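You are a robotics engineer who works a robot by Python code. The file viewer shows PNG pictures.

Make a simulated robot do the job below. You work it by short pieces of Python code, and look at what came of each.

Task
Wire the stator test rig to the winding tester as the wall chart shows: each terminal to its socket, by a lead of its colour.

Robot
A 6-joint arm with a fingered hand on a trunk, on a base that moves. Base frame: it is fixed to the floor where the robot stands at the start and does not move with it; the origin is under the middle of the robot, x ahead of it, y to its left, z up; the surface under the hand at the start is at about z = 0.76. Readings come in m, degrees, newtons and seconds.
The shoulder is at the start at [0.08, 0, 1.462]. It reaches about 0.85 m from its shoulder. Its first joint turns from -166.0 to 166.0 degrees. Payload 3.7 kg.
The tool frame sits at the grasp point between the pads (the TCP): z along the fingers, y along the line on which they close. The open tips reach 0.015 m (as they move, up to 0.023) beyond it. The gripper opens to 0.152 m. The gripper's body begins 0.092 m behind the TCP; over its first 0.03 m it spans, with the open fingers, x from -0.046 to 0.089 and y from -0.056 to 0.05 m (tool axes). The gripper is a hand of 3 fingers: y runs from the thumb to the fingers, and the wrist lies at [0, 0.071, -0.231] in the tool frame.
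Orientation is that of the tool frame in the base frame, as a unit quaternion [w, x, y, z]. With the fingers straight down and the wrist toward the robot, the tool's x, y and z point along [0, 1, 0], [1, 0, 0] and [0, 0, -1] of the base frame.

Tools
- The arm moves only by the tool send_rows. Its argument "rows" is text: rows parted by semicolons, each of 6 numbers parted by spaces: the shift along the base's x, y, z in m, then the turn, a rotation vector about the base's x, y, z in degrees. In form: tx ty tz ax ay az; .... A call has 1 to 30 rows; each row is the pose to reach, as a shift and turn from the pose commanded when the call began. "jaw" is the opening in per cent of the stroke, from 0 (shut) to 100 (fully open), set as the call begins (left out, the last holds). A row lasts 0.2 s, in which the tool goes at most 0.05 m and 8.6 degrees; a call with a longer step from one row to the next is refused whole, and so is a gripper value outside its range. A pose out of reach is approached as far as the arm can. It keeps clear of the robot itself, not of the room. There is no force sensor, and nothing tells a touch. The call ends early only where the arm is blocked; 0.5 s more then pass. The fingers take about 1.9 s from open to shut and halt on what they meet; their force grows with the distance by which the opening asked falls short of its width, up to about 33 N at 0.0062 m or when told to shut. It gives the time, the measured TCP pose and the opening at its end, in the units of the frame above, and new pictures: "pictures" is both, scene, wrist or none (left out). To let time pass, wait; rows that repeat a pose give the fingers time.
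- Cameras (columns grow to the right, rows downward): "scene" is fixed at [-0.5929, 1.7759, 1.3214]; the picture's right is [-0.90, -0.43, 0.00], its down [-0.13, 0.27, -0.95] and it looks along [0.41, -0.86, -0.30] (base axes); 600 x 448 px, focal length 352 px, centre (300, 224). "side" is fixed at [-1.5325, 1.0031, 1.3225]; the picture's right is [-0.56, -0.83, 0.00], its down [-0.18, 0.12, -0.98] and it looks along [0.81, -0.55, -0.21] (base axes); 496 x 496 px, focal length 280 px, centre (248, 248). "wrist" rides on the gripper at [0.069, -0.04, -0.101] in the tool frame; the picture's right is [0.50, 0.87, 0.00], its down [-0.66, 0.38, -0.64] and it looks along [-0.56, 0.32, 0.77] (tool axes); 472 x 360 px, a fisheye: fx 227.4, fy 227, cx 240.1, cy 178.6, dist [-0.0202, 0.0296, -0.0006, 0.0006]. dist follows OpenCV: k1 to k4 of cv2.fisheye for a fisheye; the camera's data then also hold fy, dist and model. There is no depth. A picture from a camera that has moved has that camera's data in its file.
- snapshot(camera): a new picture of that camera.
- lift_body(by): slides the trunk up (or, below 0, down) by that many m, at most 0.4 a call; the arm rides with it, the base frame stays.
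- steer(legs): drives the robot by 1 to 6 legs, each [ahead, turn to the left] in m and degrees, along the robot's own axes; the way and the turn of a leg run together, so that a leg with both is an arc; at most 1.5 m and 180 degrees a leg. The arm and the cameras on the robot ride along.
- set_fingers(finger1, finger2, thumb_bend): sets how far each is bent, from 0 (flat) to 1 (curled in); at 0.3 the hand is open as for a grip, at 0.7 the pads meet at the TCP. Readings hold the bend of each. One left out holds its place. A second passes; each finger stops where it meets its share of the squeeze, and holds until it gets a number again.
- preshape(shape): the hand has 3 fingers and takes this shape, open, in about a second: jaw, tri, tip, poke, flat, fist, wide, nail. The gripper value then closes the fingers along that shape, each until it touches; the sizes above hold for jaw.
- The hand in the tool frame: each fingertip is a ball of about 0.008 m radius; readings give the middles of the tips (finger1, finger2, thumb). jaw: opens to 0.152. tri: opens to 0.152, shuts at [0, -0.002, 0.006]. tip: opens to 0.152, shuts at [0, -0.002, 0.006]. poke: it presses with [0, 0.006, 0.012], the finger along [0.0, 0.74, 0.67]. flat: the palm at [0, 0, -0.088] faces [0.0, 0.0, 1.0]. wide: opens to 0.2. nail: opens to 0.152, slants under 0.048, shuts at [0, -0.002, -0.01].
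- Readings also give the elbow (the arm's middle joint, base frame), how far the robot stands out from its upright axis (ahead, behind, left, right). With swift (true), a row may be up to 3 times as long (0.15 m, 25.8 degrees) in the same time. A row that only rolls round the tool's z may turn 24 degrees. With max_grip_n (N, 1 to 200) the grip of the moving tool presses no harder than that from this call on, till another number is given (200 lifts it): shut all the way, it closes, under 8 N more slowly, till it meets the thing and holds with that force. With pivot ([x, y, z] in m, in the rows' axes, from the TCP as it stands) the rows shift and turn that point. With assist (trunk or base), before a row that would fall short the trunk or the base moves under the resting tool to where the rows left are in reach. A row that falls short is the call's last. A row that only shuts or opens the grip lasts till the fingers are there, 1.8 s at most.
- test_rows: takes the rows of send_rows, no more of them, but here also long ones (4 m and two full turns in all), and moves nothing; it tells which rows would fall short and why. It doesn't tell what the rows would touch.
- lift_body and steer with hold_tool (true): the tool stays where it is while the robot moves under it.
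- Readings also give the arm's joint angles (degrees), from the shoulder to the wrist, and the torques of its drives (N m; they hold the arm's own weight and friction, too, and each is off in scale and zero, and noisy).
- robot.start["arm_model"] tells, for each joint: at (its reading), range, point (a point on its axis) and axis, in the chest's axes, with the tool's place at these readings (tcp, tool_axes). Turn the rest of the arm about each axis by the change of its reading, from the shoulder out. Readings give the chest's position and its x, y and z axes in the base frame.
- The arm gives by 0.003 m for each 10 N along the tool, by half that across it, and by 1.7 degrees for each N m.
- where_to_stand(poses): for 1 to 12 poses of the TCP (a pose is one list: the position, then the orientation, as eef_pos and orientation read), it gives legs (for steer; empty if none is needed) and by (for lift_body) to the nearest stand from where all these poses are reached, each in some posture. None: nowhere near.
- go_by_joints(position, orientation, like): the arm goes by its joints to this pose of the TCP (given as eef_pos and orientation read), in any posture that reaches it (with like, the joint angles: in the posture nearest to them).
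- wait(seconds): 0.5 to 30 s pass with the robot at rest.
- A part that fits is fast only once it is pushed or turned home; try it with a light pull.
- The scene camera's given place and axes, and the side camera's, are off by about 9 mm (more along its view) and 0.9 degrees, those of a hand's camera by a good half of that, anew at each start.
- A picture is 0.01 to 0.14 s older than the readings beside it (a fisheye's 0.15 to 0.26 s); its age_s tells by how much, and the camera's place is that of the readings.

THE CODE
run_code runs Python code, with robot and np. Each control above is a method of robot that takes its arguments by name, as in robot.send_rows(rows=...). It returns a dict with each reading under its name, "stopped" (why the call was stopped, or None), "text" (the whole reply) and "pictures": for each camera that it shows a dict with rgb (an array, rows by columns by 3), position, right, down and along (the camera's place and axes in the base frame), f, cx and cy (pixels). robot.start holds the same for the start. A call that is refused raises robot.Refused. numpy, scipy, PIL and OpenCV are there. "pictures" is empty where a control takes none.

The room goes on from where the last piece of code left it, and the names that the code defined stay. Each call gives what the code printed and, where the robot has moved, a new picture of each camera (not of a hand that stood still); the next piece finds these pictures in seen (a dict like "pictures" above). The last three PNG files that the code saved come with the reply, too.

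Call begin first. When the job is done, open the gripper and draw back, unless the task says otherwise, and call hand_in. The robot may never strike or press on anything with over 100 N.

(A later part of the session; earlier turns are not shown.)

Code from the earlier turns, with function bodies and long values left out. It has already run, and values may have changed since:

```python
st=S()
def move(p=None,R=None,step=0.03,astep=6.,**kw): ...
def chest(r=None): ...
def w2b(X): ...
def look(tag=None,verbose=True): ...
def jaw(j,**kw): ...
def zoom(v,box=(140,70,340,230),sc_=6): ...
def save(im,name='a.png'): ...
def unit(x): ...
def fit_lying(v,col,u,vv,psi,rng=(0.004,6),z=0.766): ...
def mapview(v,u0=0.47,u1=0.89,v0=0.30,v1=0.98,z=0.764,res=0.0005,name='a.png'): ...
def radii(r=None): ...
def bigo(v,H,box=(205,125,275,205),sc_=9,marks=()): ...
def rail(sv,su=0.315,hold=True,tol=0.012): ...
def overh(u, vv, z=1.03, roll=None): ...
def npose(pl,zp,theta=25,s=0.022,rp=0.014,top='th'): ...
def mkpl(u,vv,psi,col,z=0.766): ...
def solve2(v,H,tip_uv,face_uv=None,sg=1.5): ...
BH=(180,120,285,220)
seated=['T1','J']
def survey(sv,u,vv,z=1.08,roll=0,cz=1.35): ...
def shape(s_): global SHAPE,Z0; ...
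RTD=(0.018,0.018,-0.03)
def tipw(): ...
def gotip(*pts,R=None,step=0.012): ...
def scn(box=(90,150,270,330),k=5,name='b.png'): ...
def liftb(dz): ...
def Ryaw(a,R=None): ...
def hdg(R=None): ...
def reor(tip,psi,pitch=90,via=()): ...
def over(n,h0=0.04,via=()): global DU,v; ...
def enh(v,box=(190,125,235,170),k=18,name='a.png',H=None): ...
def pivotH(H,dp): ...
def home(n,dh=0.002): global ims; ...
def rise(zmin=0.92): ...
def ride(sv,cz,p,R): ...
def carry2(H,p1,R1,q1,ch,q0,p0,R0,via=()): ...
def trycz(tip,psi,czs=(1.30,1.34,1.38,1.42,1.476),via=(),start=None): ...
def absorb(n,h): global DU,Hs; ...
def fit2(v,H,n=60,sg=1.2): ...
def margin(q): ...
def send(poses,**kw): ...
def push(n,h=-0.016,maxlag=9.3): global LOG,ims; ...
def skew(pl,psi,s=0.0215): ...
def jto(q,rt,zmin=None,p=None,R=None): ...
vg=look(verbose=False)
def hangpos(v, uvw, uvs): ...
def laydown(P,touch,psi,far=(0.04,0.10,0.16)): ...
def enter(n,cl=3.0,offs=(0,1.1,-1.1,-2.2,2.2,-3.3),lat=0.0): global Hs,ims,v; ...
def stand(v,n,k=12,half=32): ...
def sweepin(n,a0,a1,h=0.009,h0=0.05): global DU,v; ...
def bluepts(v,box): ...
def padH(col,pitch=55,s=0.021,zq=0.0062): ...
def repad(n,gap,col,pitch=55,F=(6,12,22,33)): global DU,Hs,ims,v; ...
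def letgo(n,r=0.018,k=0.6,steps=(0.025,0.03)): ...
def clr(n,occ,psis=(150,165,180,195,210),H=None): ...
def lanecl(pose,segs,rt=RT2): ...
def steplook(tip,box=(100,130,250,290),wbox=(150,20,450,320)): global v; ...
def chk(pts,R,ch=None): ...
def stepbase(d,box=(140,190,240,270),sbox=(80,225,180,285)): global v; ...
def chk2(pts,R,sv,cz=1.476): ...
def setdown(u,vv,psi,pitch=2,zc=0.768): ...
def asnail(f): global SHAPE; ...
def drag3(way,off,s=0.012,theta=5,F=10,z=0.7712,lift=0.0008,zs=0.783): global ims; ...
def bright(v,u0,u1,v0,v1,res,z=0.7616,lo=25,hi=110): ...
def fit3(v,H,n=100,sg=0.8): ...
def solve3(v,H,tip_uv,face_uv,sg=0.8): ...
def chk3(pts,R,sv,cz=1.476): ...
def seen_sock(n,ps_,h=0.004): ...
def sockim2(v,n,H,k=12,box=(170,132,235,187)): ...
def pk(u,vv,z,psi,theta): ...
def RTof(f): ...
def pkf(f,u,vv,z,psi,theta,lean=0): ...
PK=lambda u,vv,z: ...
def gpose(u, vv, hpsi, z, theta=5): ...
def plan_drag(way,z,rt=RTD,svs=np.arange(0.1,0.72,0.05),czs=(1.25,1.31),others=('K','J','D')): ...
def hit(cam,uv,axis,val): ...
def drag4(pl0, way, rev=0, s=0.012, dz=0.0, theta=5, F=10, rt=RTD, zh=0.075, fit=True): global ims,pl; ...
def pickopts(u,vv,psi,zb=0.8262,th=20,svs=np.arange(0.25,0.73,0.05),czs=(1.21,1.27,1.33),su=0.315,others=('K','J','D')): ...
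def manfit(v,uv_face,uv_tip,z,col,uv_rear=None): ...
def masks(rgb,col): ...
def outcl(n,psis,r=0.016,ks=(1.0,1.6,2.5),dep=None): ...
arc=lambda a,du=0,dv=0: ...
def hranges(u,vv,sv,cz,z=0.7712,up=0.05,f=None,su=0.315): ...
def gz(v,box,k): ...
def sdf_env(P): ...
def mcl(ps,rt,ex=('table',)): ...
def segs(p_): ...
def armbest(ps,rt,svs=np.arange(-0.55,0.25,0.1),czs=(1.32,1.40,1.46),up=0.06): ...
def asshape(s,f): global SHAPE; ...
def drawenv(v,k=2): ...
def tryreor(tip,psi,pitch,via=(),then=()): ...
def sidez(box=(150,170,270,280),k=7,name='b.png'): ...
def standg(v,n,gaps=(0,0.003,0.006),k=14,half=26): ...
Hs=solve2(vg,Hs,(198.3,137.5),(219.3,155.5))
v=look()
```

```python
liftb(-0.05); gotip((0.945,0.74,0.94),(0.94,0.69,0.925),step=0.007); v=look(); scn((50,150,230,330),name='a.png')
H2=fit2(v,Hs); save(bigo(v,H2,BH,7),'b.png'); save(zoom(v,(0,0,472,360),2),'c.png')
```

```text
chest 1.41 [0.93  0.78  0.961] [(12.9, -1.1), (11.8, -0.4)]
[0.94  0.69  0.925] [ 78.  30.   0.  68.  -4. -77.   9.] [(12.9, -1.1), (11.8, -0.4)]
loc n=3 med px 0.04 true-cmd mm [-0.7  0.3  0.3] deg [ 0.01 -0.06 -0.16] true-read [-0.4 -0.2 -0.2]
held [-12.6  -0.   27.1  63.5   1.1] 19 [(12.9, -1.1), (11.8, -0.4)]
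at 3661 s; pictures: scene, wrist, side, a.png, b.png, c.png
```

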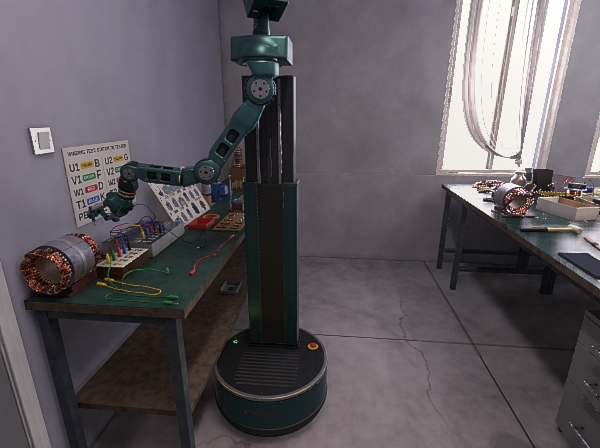

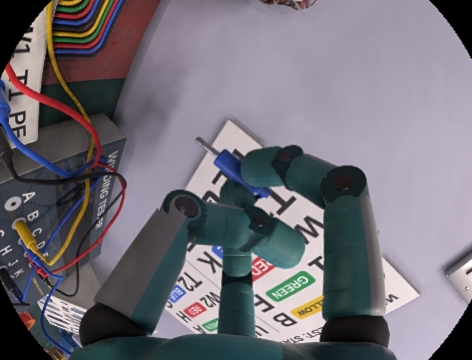

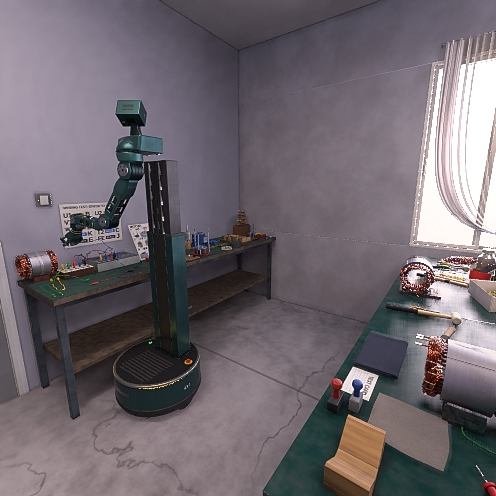

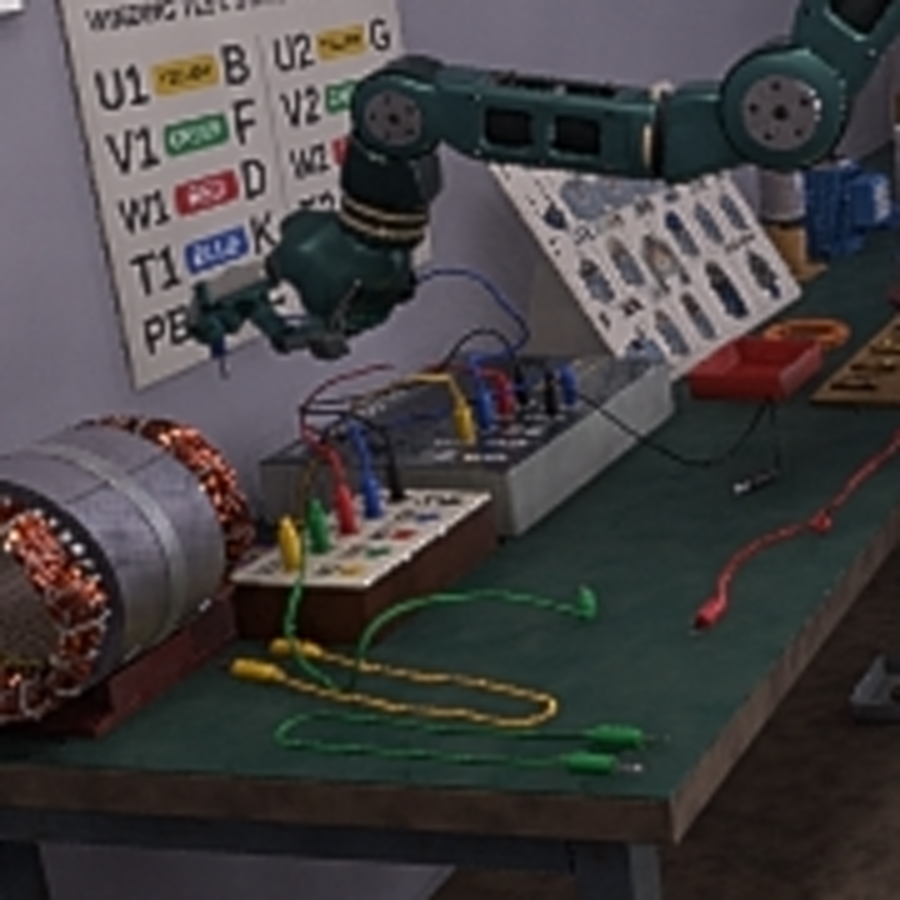

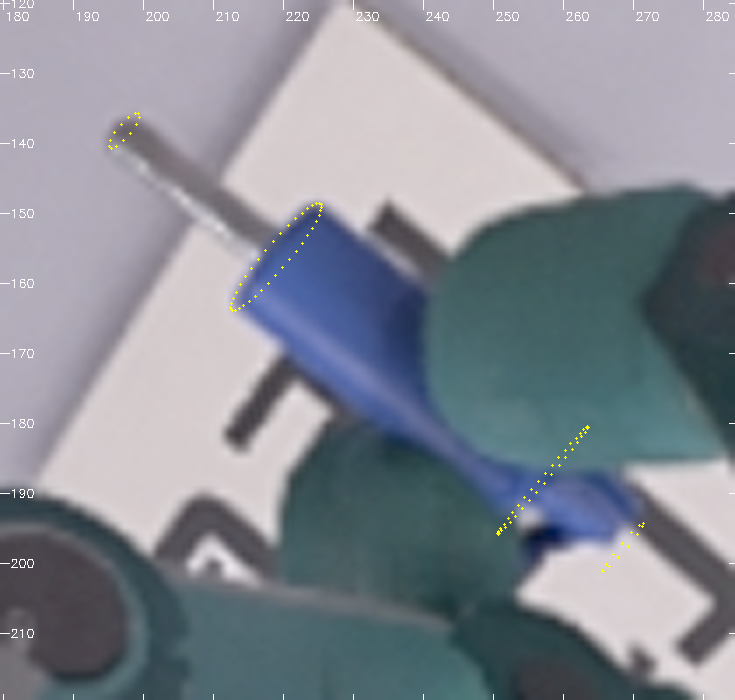

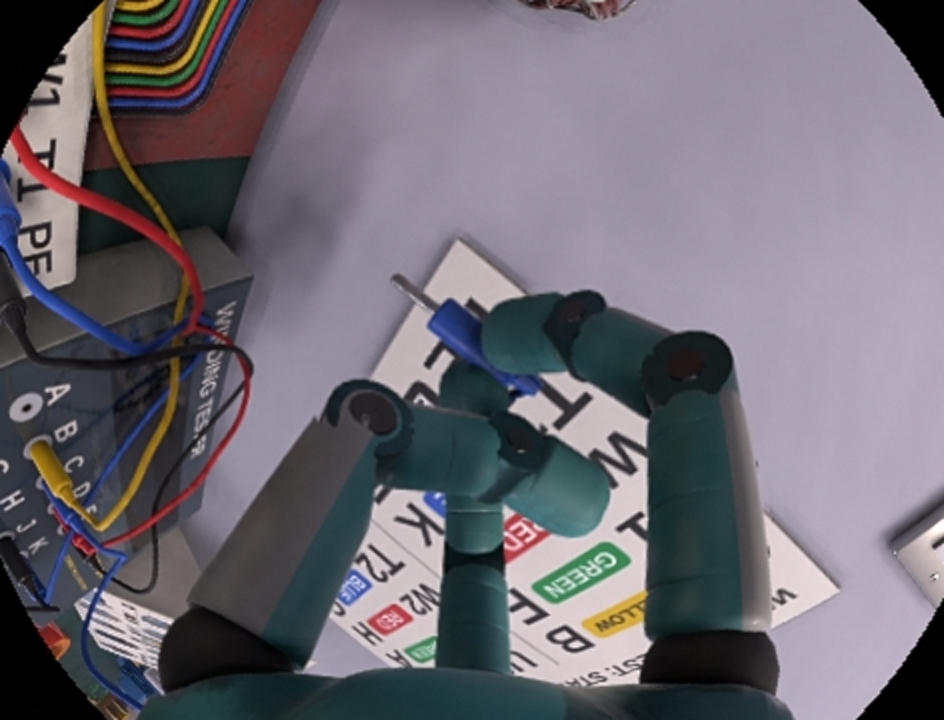

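```python
Hs=H2; clr('T2',seated,(175,180,190))
gotip((0.86,0.68,0.925),(0.80,0.675,0.91),step=0.008)
PSI=182; over('T2',0.05); scn((70,150,250,330),name='c.png'); save(zoom(v,(60,0,400,280),3),'b.png')
```

```text
T2 175 {} {'rig': 13}
T2 180 {} {'rig': 13}
T2 190 {} {'rig': 13}
[0.8   0.675 0.91 ] [ 75.   5.   0. 102.  -5. -87.  11.] [(12.9, -1.1), (11.8, -0.4)]
11 {'margin': np.float64(30.1), 'jump': np.float64(6.5), 'q': array([ 74.,   6.,   0.,  77.,  -9., -61.,  20.]), 'cl': {'arm': (0.192, 'table'), 'fing': (0.02, 'rig'), 'body': (0.066, 'table')}}
loc n=9 med px 0.07 true-cmd mm [-0.1 -0.9 -0.3] deg [-0.11  0.19  0.15] true-read [-0.5 -0.3 -1. ]
[(12.9, -1.1), (11.8, -0.4), (-29.1, -41.5)]
loc n=8 med px 0.07 true-cmd mm [0.2 0.2 0.6] deg [-0.05 -0.19  0.08] true-read [-0.9 -1.2  0.7]
at 3670 s; pictures: scene, wrist, side, a.png, c.png, b.png
```

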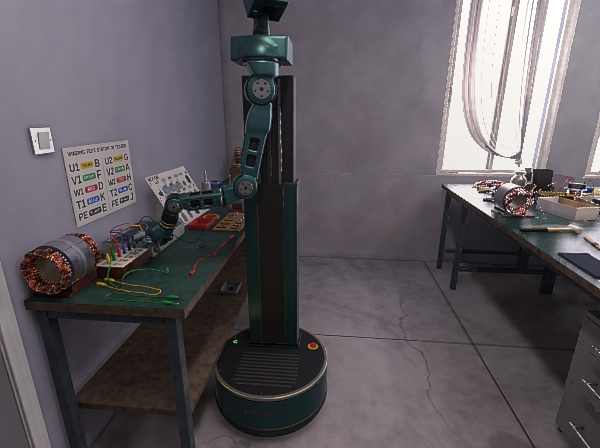

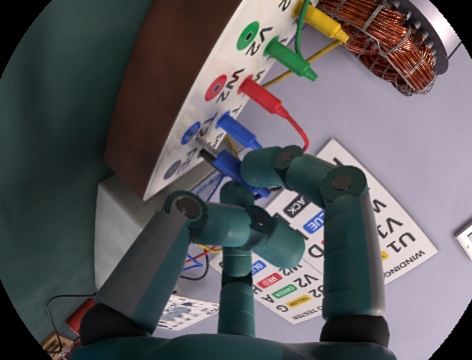

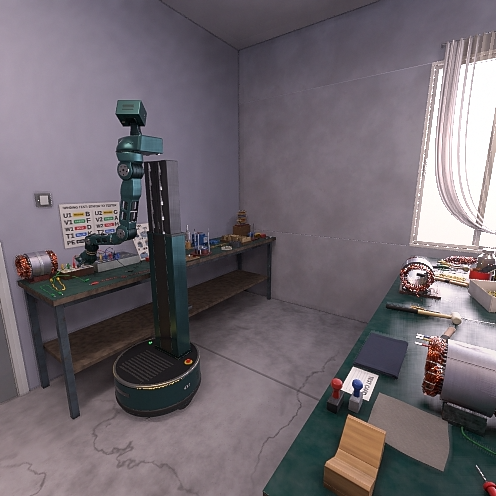

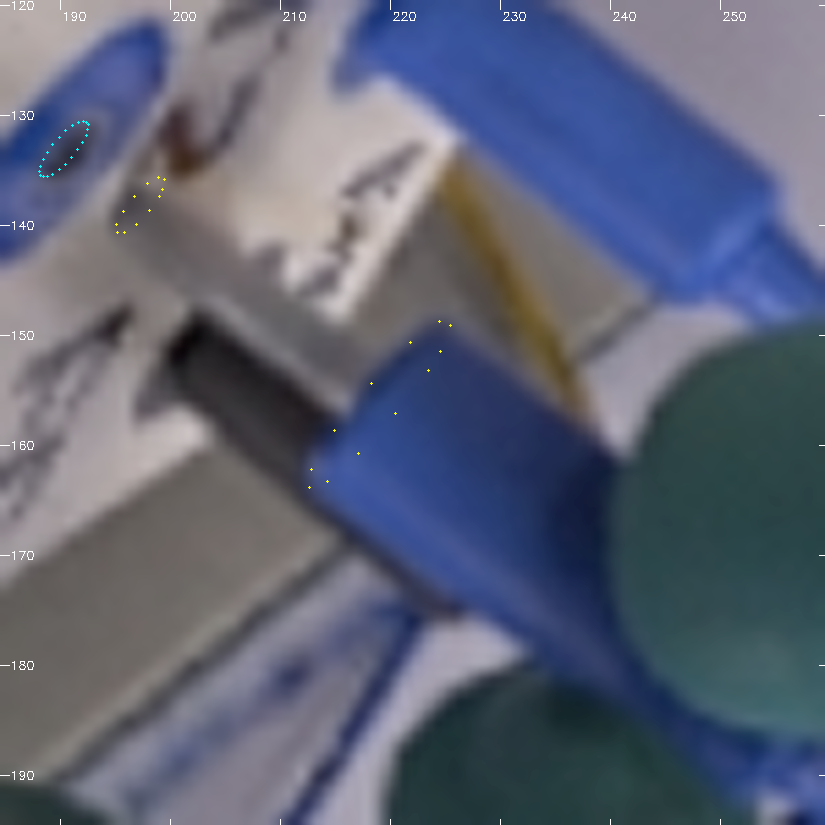

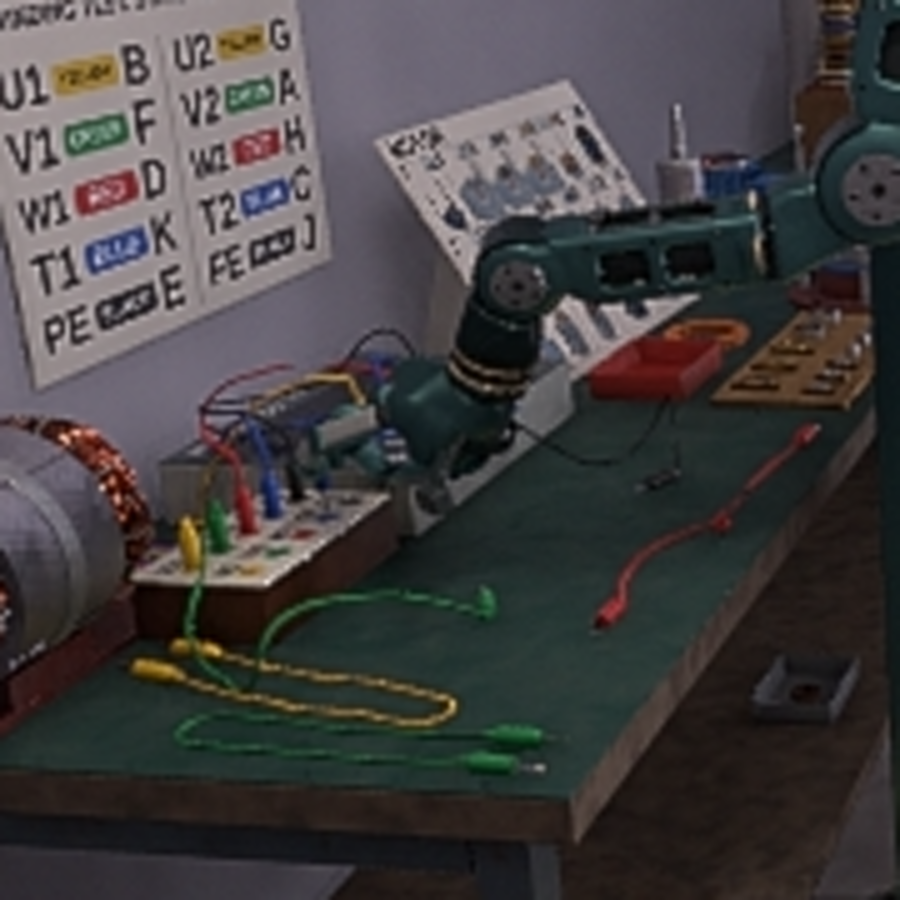

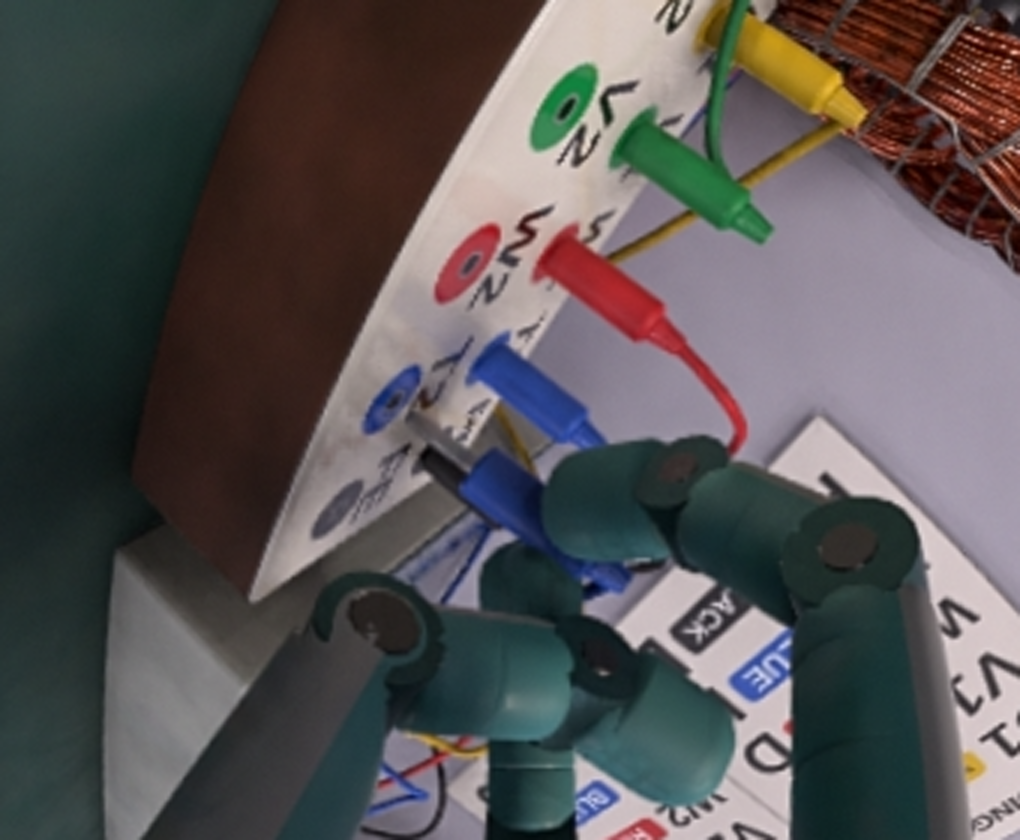

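```python
ok=enter('T2',cl=3,offs=(1.1,2.2,0,-1.1,3.3,-2.2)); print(ok,radii()[:2])
```

```text
off 1.1 [-0.1  0.1  0.4] 7 6.57
DU [ 0.00091646 -0.00060836]
absorbed [-12.7  -0.1  26.8  64.8   2. ]
-0.008 [1.2 0.2 1.8] 4 [6.64, -0.17, 4.47] [(12.9, -1.1), (11.8, -0.4), (-29.1, -41.5)]
-0.012 [0.6 0.3 0.8] 3 [6.89, -0.67, 3.76] [(12.9, -1.1), (11.8, -0.4), (-29.1, -41.5)]
[-12.7  -0.1  26.8  64.8   2. ] {'rig': 13}
True [(12.9, -1.1), (11.8, -0.4)]
at 3676 s; pictures: scene, wrist, side, a.png
```

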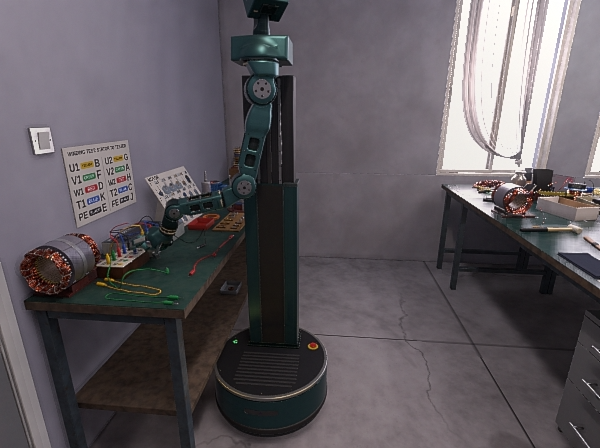

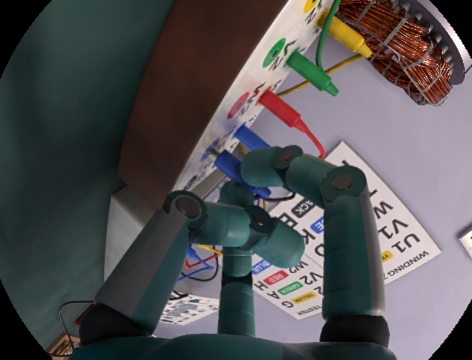

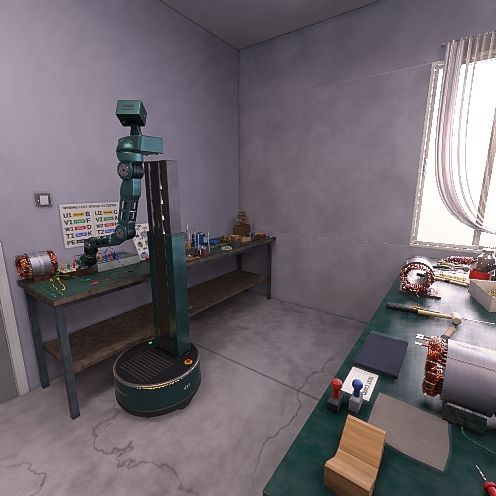

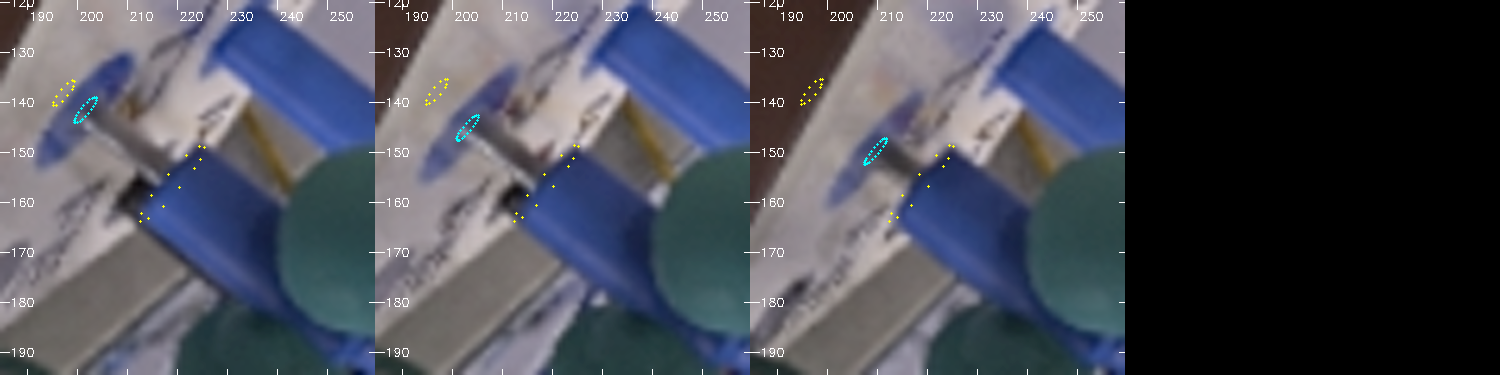

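```python
push('T2',h=-0.015); v=look(); save(standg(v,'T2'),'b.png')
```

```text
-0.0150 lag [0.5 0.5 2.8] depth -12.2 nf 3 tq 5.4 [(12.9, -1.1), (11.8, -0.4)]
-0.0170 lag [0.1 0.5 4. ] depth -13.0 nf 2 tq 4.9 [(12.9, -1.1), (11.8, -0.4)]
-0.0190 lag [0.5 1.9 5. ] depth -14.0 nf 1 tq 4.5 [(12.9, -1.1), (11.8, -0.4)]
-0.0210 lag [-0.3  0.9  6.3] depth -14.7 nf 1 tq 3.2 [(12.9, -1.1), (11.8, -0.4)]
-0.0230 lag [0.1 1.7 5.9] depth -17.1 nf 0 tq 4.8 [(12.9, -1.1), (12.3, -1.4)]
-0.0250 lag [0.8 0.8 6.2] depth -18.8 nf 0 tq 4.7 [(12.9, -1.1), (11.8, -3.0)]
-0.0270 lag [1.  0.8 8. ] depth -19.0 nf 0 tq 3.2 [(12.9, -1.1), (11.8, -3.0)]
-0.0290 lag [0.  1.2 7.7] depth -21.3 nf 0 tq 2.2 [(12.9, -1.1), (11.5, -1.8)]
-0.0310 lag [0.6 1.2 7.7] depth -23.3 nf 0 tq 3.3 [(11.6, -1.7), (11.5, -1.8)]
-0.0330 lag [1.1 1.3 7.1] depth -25.9 nf 0 tq 2.3 [(11.6, -1.7), (11.5, -1.8)]
click?
loc n=0  true-cmd mm [1.1 1.3 7.1] deg [ 0.46 -0.66 -0.  ] true-read [0. 0. 0.]
at 3687 s; pictures: scene, wrist, side, a.png, b.png
```

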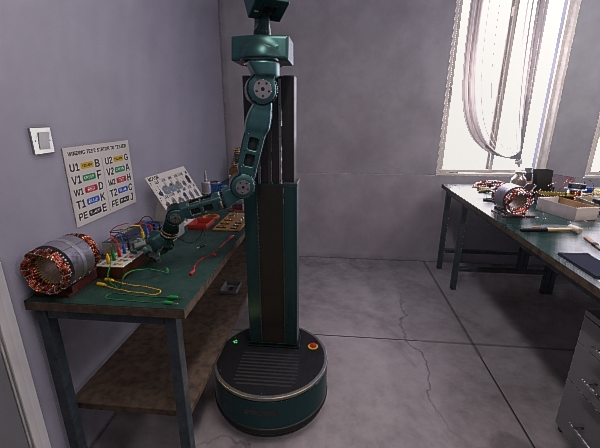

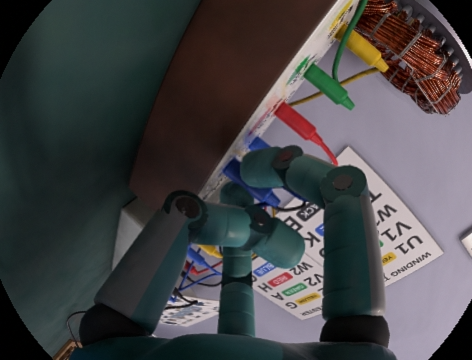

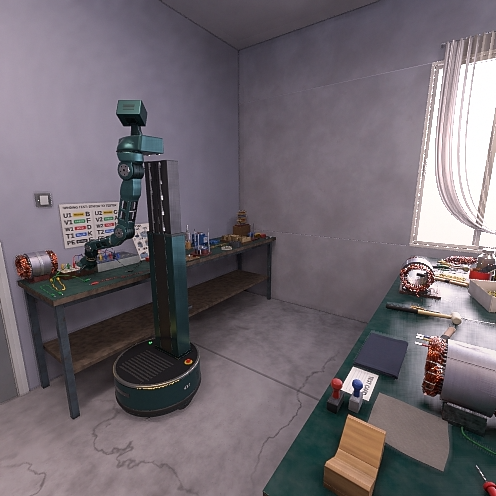

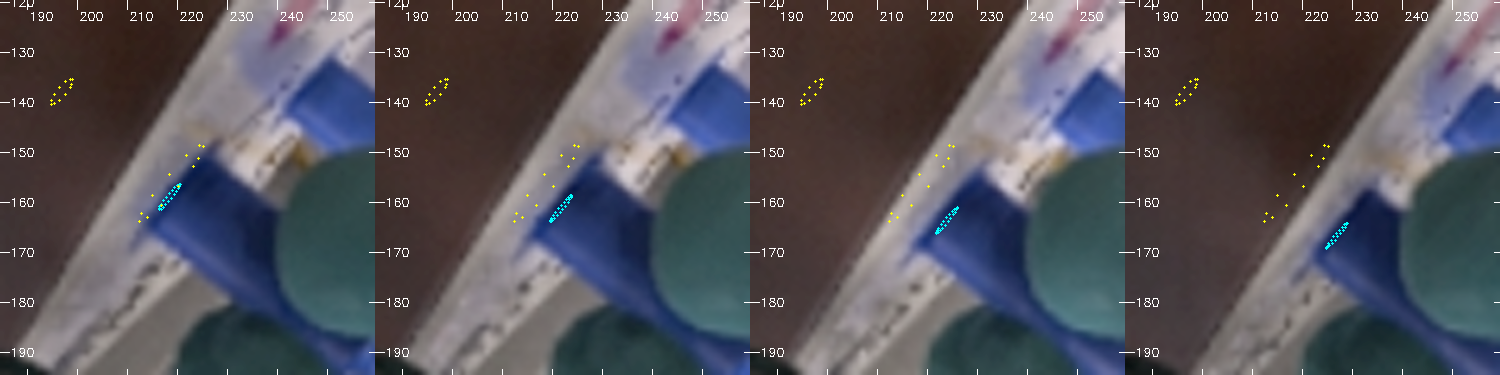

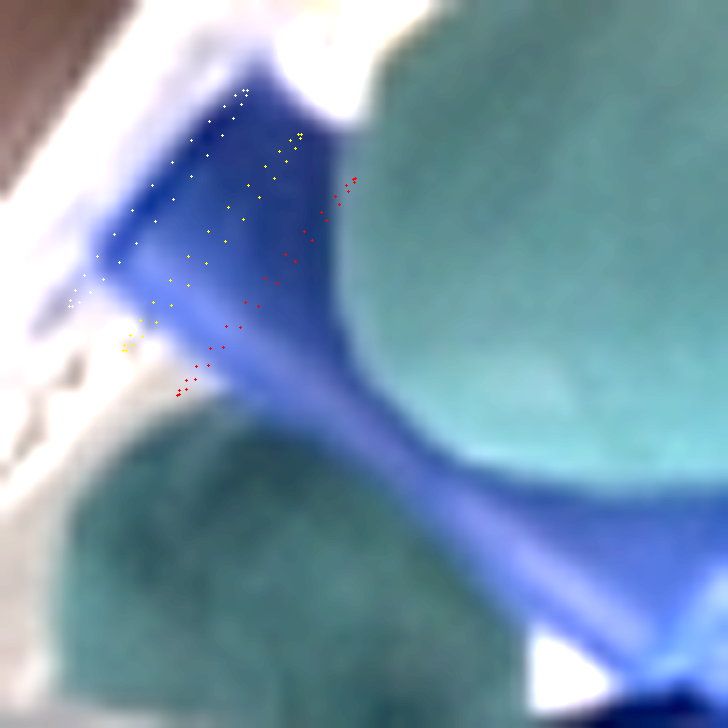

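```python
letgo('T2',r=0.018,k=0.8,steps=(0.025,0.03)); v=look(); save(standg(v,'T2',k=12),'a.png')
move(st.p+unit(-st.R[:,2]*[1,1,1.5])*0.04,step=0.008); rise(0.96); scn((70,150,250,330),name='c.png'); print(seated)
```

```text
loc n=3 med px 0.08 true-cmd mm [-1.1 -0.3  0.2] deg [0.26 0.14 0.11] true-read [-0.1 -0.3  0.2]
['T1', 'J', 'PE', 'B', 'U1', 'K', 'W1', 'D', 'V1', 'E', 'C', 'T2']
at 3698 s; pictures: scene, wrist, side, b.png, a.png, c.png
```

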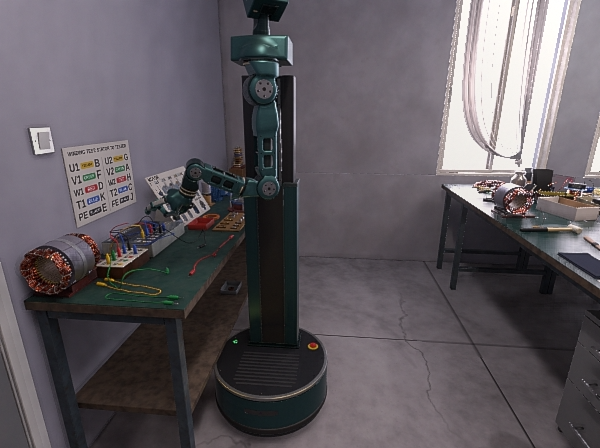

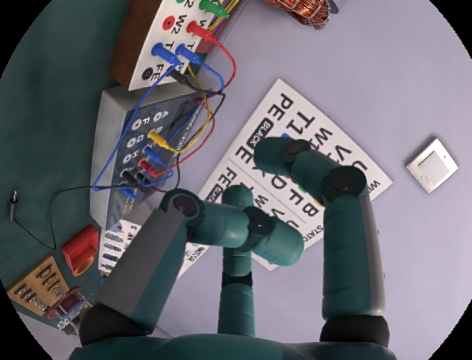

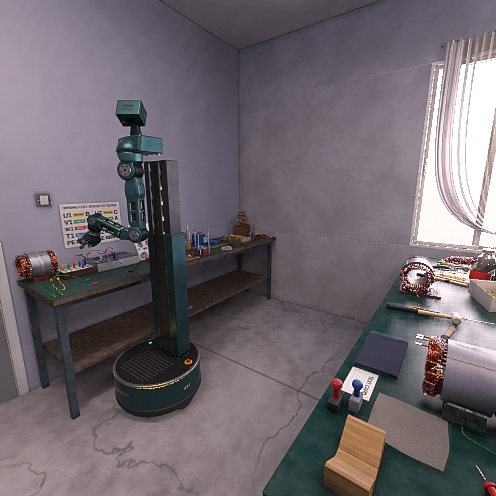

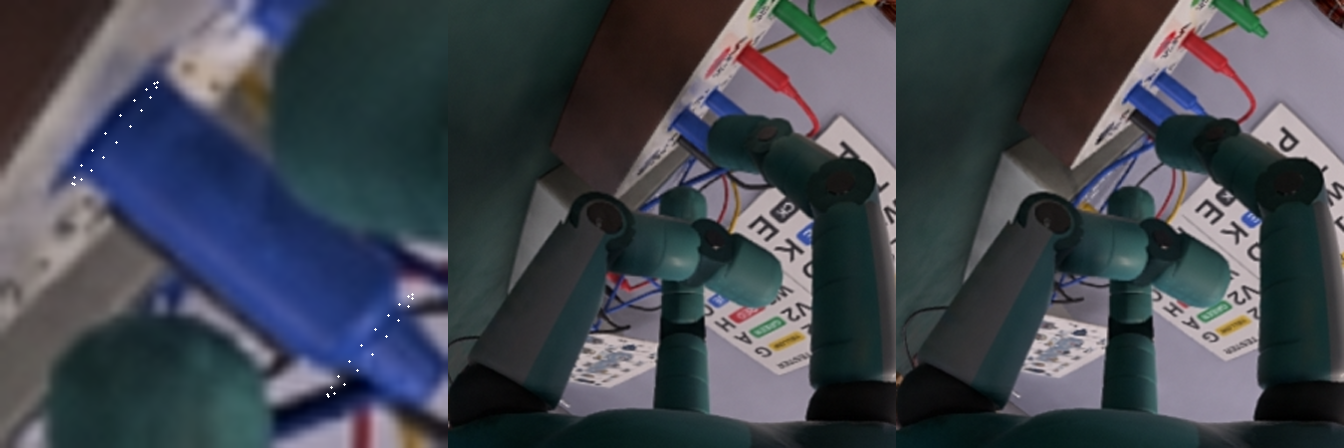

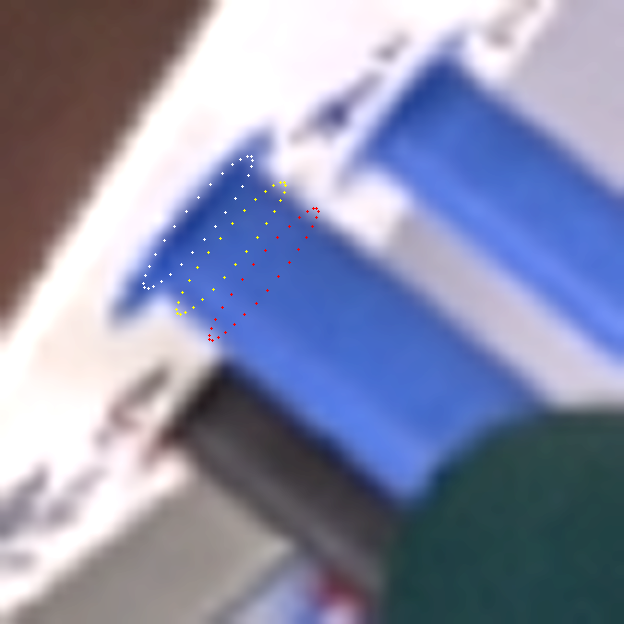

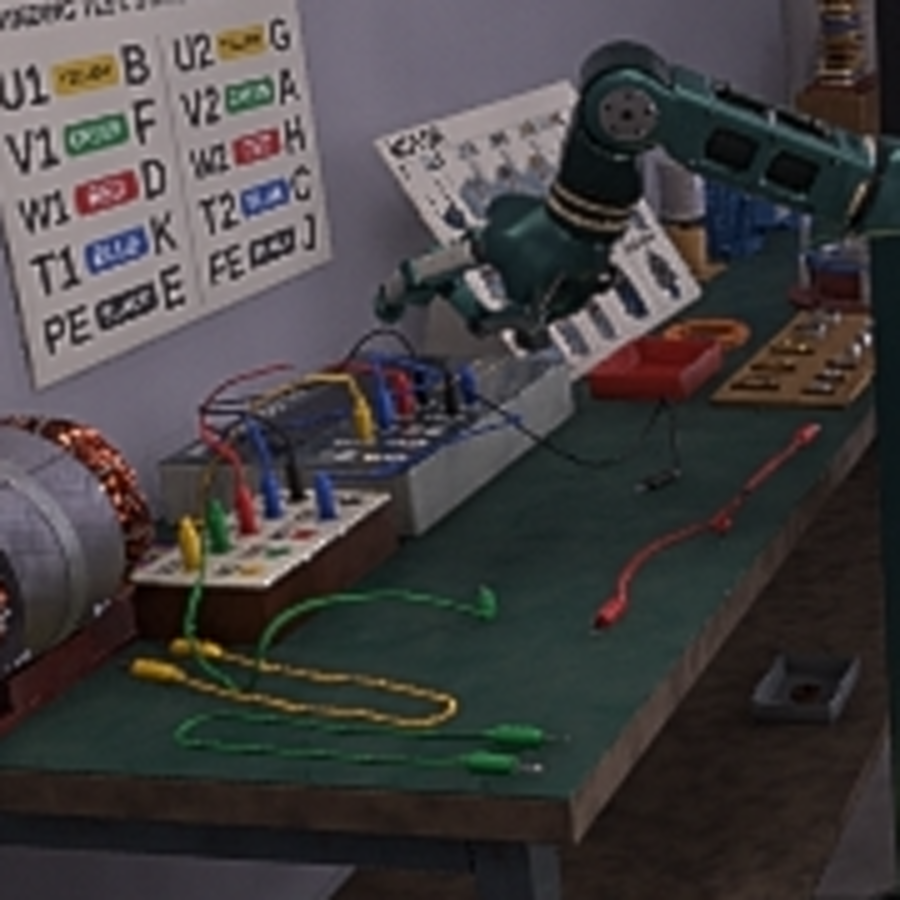

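```python
shape('jaw'); jaw(100); vo=overh(0.76,0.58,1.08,0); v2=overh(0.70,0.62,1.10,0)
save(bright(vo,0.68,0.92,0.40,0.72,0.0003,z=0.83,lo=10,hi=200),'a.png'); save(bright(v2,0.68,0.92,0.40,0.72,0.0003,z=0.83,lo=10,hi=200),'b.png')
```

```text
loc n=18 med px 0.04 true-cmd mm [-0.1  1.   0. ] deg [ 0.43 -0.08 -0.29] true-read [ 0.2  0.4 -0.8]
loc n=19 med px 0.04 true-cmd mm [ 0.3 -0.1 -0.1] deg [0.3  0.08 0.22] true-read [-0.  -0.1  0.7]
at 3707 s; pictures: scene, wrist, side, a.png, b.png
```

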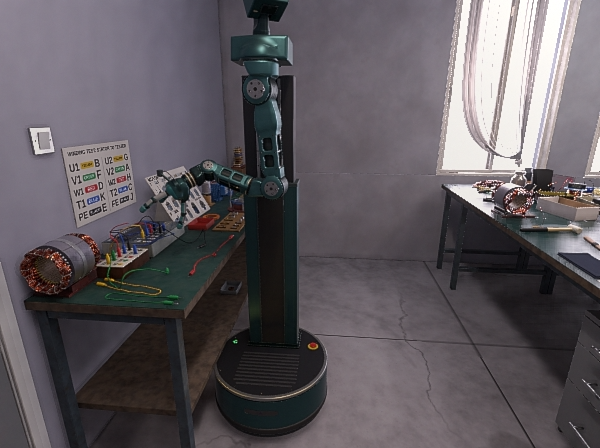

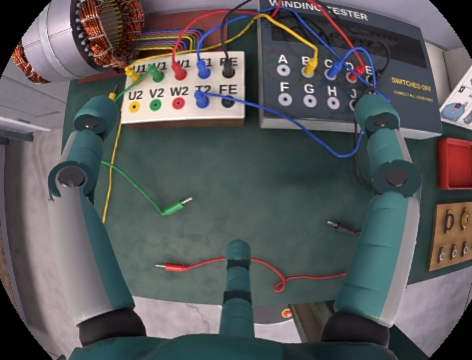

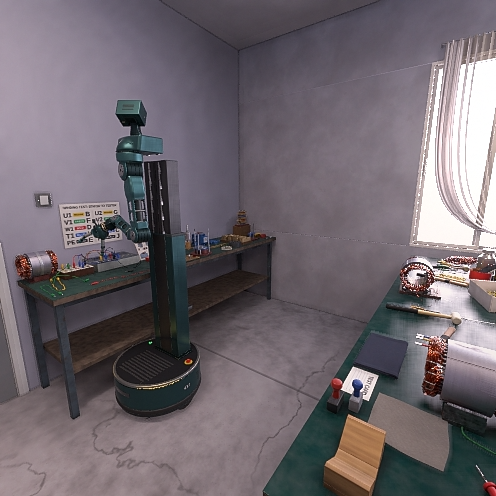

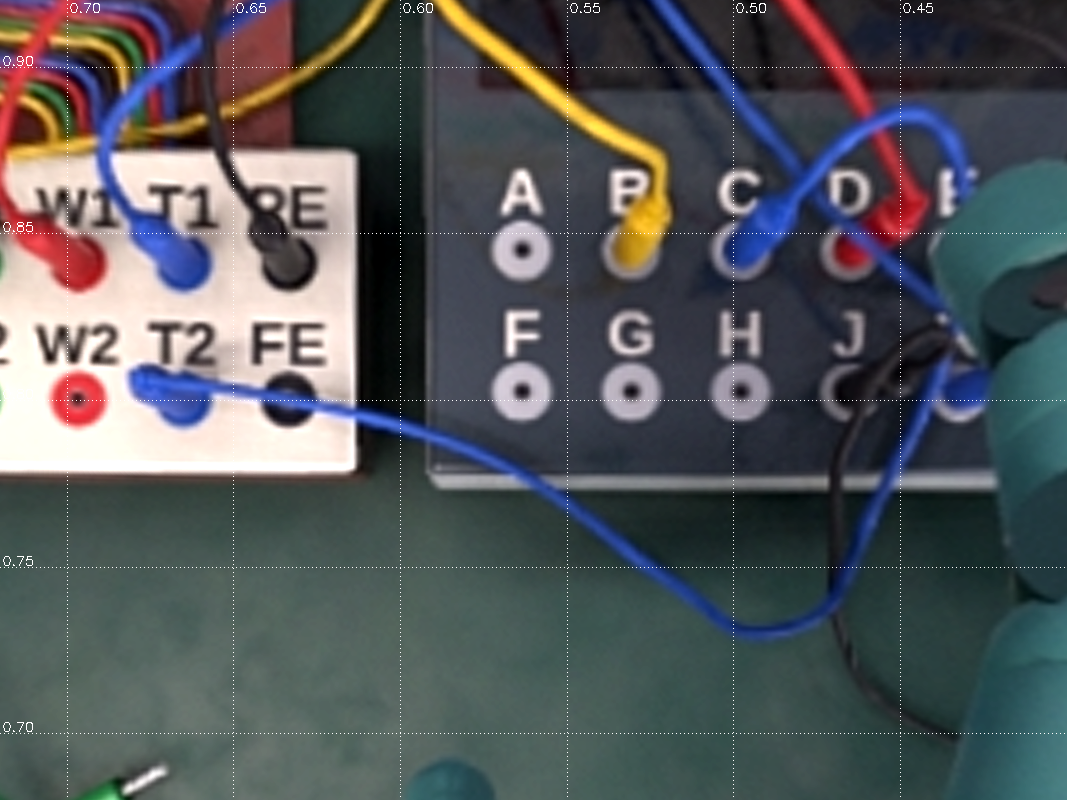

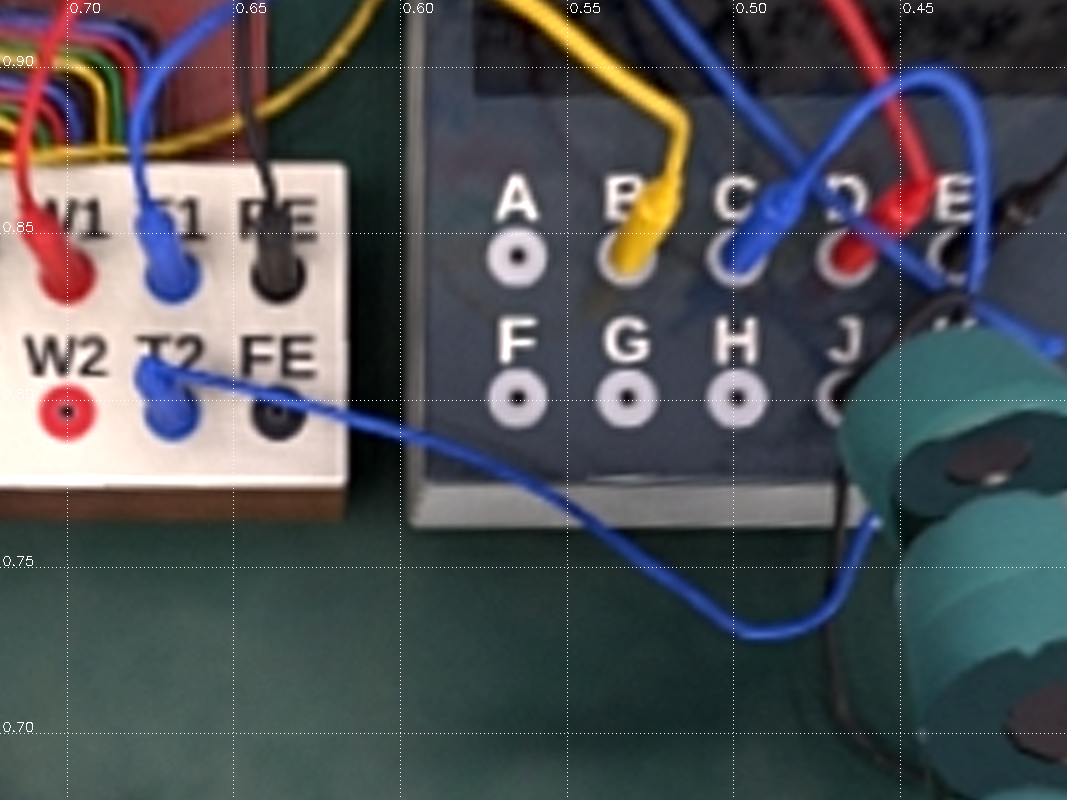

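```python
vo=survey(0.70,0.68,0.84,1.08,0,1.42)
mapview(vo,0.47,0.90,0.62,1.0,res=0.0004); save(zoom(vo,(0,0,472,360),2),'b.png')
```

```text
base {'u': 0.31, 'v': 0.62, 'hd': 90.2, 'su': 0.311, 'sv': 0.696, 'z': 1.417}
loc n=17 med px 0.04 true-cmd mm [-1.6  4.5 -0.4] deg [-0.12 -0.43 -0.17] true-read [-0.1 -0.2  1.1]
at 3716 s; pictures: scene, wrist, side, a.png, b.png
```

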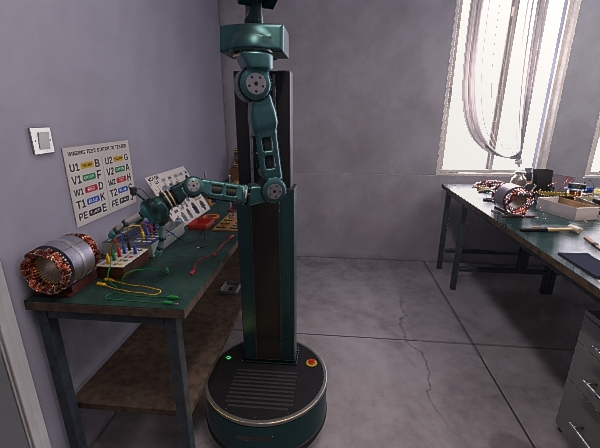

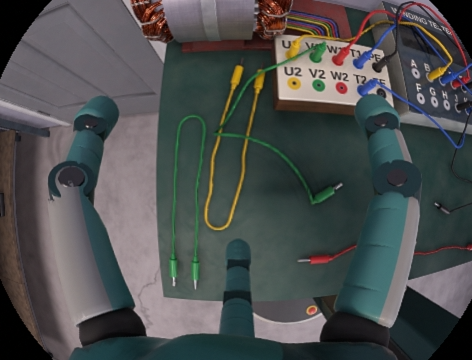

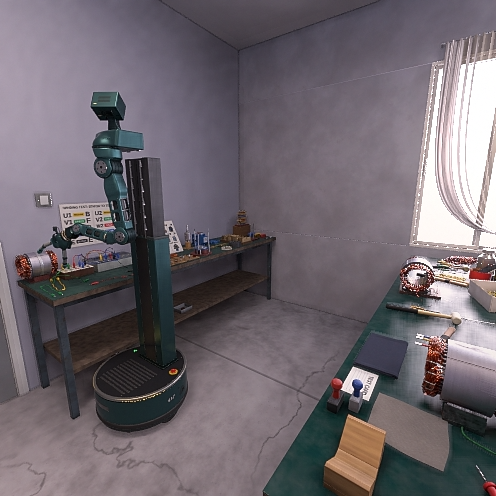

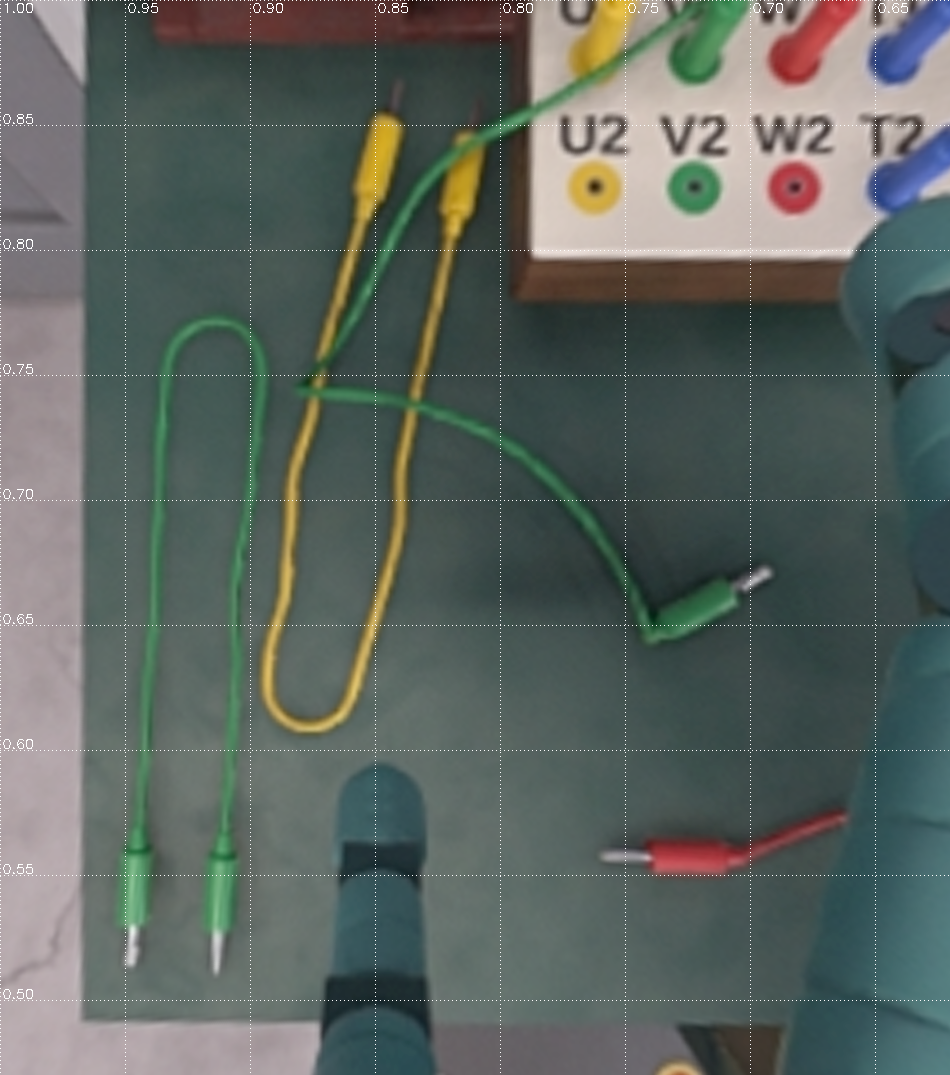

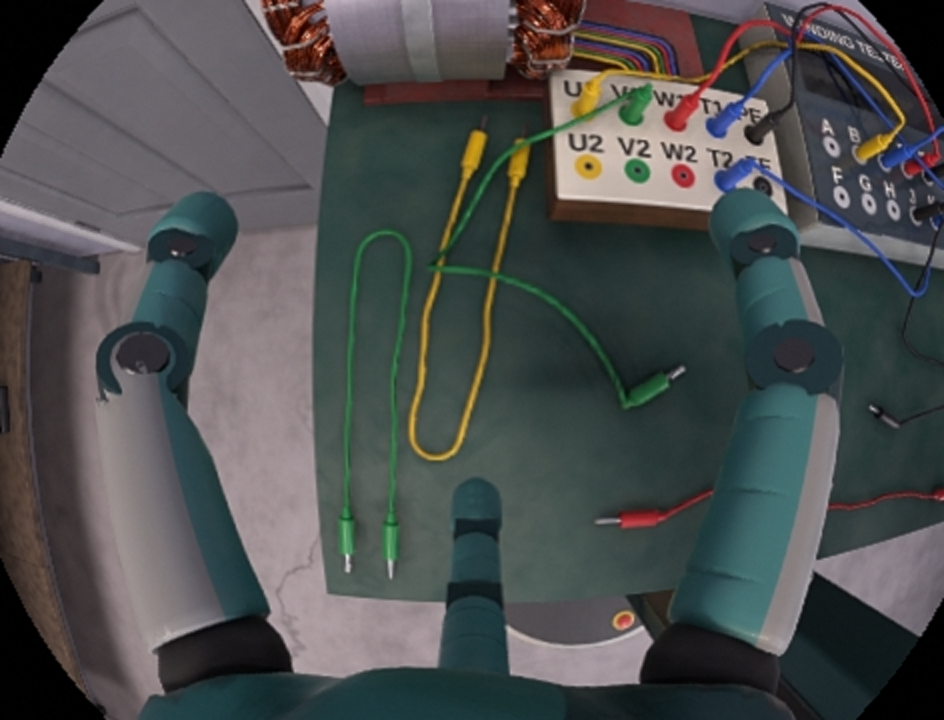

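```python
pr_=fit_lying(vo,'green',0.529,0.9125,180,rng=(0.004,6)); pl_=fit_lying(vo,'green',0.529,0.946,180,rng=(0.004,6)); print(pr_['b'],pr_['psi'],pl_['b'],pl_['psi'])
nf_=lambda u,vv,h:npose(mkpl(u,vv,h,'green'),0.7697,21,0.021)
for cz in (1.25,1.32,1.39,1.45):
    for sv in (0.5,0.6,0.7): print(cz,sv,'pad',hranges(0.541,0.912,sv,cz,su=0.311),hranges(0.55,0.86,sv,cz,su=0.311),'nail',hranges(0.55,0.85,sv,cz,f=nf_,up=0.09,su=0.311))
```

```text
[0.53124848 0.91232509 0.766     ] 176.6196026389368 [0.53357689 0.94615297 0.766     ] 176.54486149400657
1.25 0.5 pad [(-30, 50), (75, 150)] [(-25, 45), (70, 135)] nail [(-25, 45), (65, 135)]
1.25 0.6 pad [(-20, 40), (65, 130)] [(-20, 35), (60, 115)] nail [(-20, 35), (55, 115)]
1.25 0.7 pad [(-25, 30), (55, 110)] [(-30, 20), (45, 95)] nail [(-30, 0), (65, 90)]
1.32 0.5 pad [(-50, 50), (70, 170)] [(-40, 45), (65, 155)] nail [(-30, 50), (65, 145)]
1.32 0.6 pad [(-35, 45), (65, 145)] [(-40, 35), (60, 135)] nail [(-30, 40), (55, 125)]
1.32 0.7 pad [(-40, 30), (55, 125)] [(-45, 25), (45, 115)] nail [(-35, 25), (40, 100)]
1.39 0.5 pad [(-20, 50), (70, 140)] [(-50, 45), (65, 165)] nail [(-20, 50), (60, 130)]
1.39 0.6 pad [(-55, 45), (65, 165)] [(-55, 40), (55, 150)] nail [(-40, 40), (50, 135)]
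1.39 0.7 pad [(-55, 35), (50, 140)] [(-60, 25), (40, 130)] nail [(-45, 25), (35, 110)]
1.45 0.5 pad [(25, 55), (70, 95)] [(-10, 50), (65, 125)] nail [(5, 50), (60, 105)]
1.45 0.6 pad [(-45, 45), (60, 150)] [(-75, 40), (55, 170)] nail [(-30, 40), (50, 120)]
1.45 0.7 pad [(-80, 35), (50, 165)] [(-80, 25), (40, 150)] nail [(-60, 120)]
at 3716 s; pictures: none, as the robot has not moved
```

```python
for cz in (1.22,1.27,1.32):
    for sv in (0.35,0.42,0.5,0.55): print(cz,sv,'pad',hranges(0.543,0.912,sv,cz,su=0.311),hranges(0.542,0.885,sv,cz,su=0.311),'nail',hranges(0.533,0.888,sv,cz,f=nf_,up=0.07,su=0.311))
c=w2b(pr_['c']-pr_['d']*0.012)
print([float(x) for x in asshape('jaw',lambda:lanecl(gpose(c[0],c[1],168,0.7712),segs(pl_),RTD))])
```

```text
1.22 0.35 pad [(15, 55), (80, 120)] [(-5, 55), (80, 140)] nail [(0, 60), (80, 135)]
1.22 0.42 pad [(-35, 50), (75, 165)] [(-30, 50), (75, 160)] nail [(-25, 55), (75, 155)]
1.22 0.5 pad [(-20, 45), (75, 145)] [(-20, 45), (75, 135)] nail [(-20, 50), (70, 140)]
1.22 0.55 pad [(-15, 45), (70, 130)] [(-15, 40), (70, 125)] nail [(-20, 45), (65, 130)]
1.27 0.35 pad [(30, 60), (75, 105)] [(10, 55), (75, 125)] nail [(10, 60), (75, 125)]
1.27 0.42 pad [(-20, 55), (75, 150)] [(-35, 50), (75, 165)] nail [(-15, 55), (75, 145)]
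1.27 0.5 pad [(-35, 50), (75, 155)] [(-30, 45), (70, 150)] nail [(-25, 50), (70, 145)]
1.27 0.55 pad [(-30, 45), (70, 140)] [(-25, 45), (70, 135)] nail [(-25, 50), (65, 135)]
1.32 0.35 pad [] [(35, 55), (75, 100)] nail [(25, 60), (75, 110)]
1.32 0.42 pad [(0, 55), (75, 130)] [(-20, 55), (75, 145)] nail [(0, 55), (70, 130)]
1.32 0.5 pad [(-50, 50), (70, 170)] [(-45, 50), (70, 160)] nail [(-30, 55), (70, 150)]
1.32 0.55 pad [(-40, 45), (70, 155)] [(-40, 45), (65, 150)] nail [(-30, 50), (65, 145)]
[1.2, 4.7, 14.7, 12.2]
at 3716 s; pictures: none, as the robot has not moved
```

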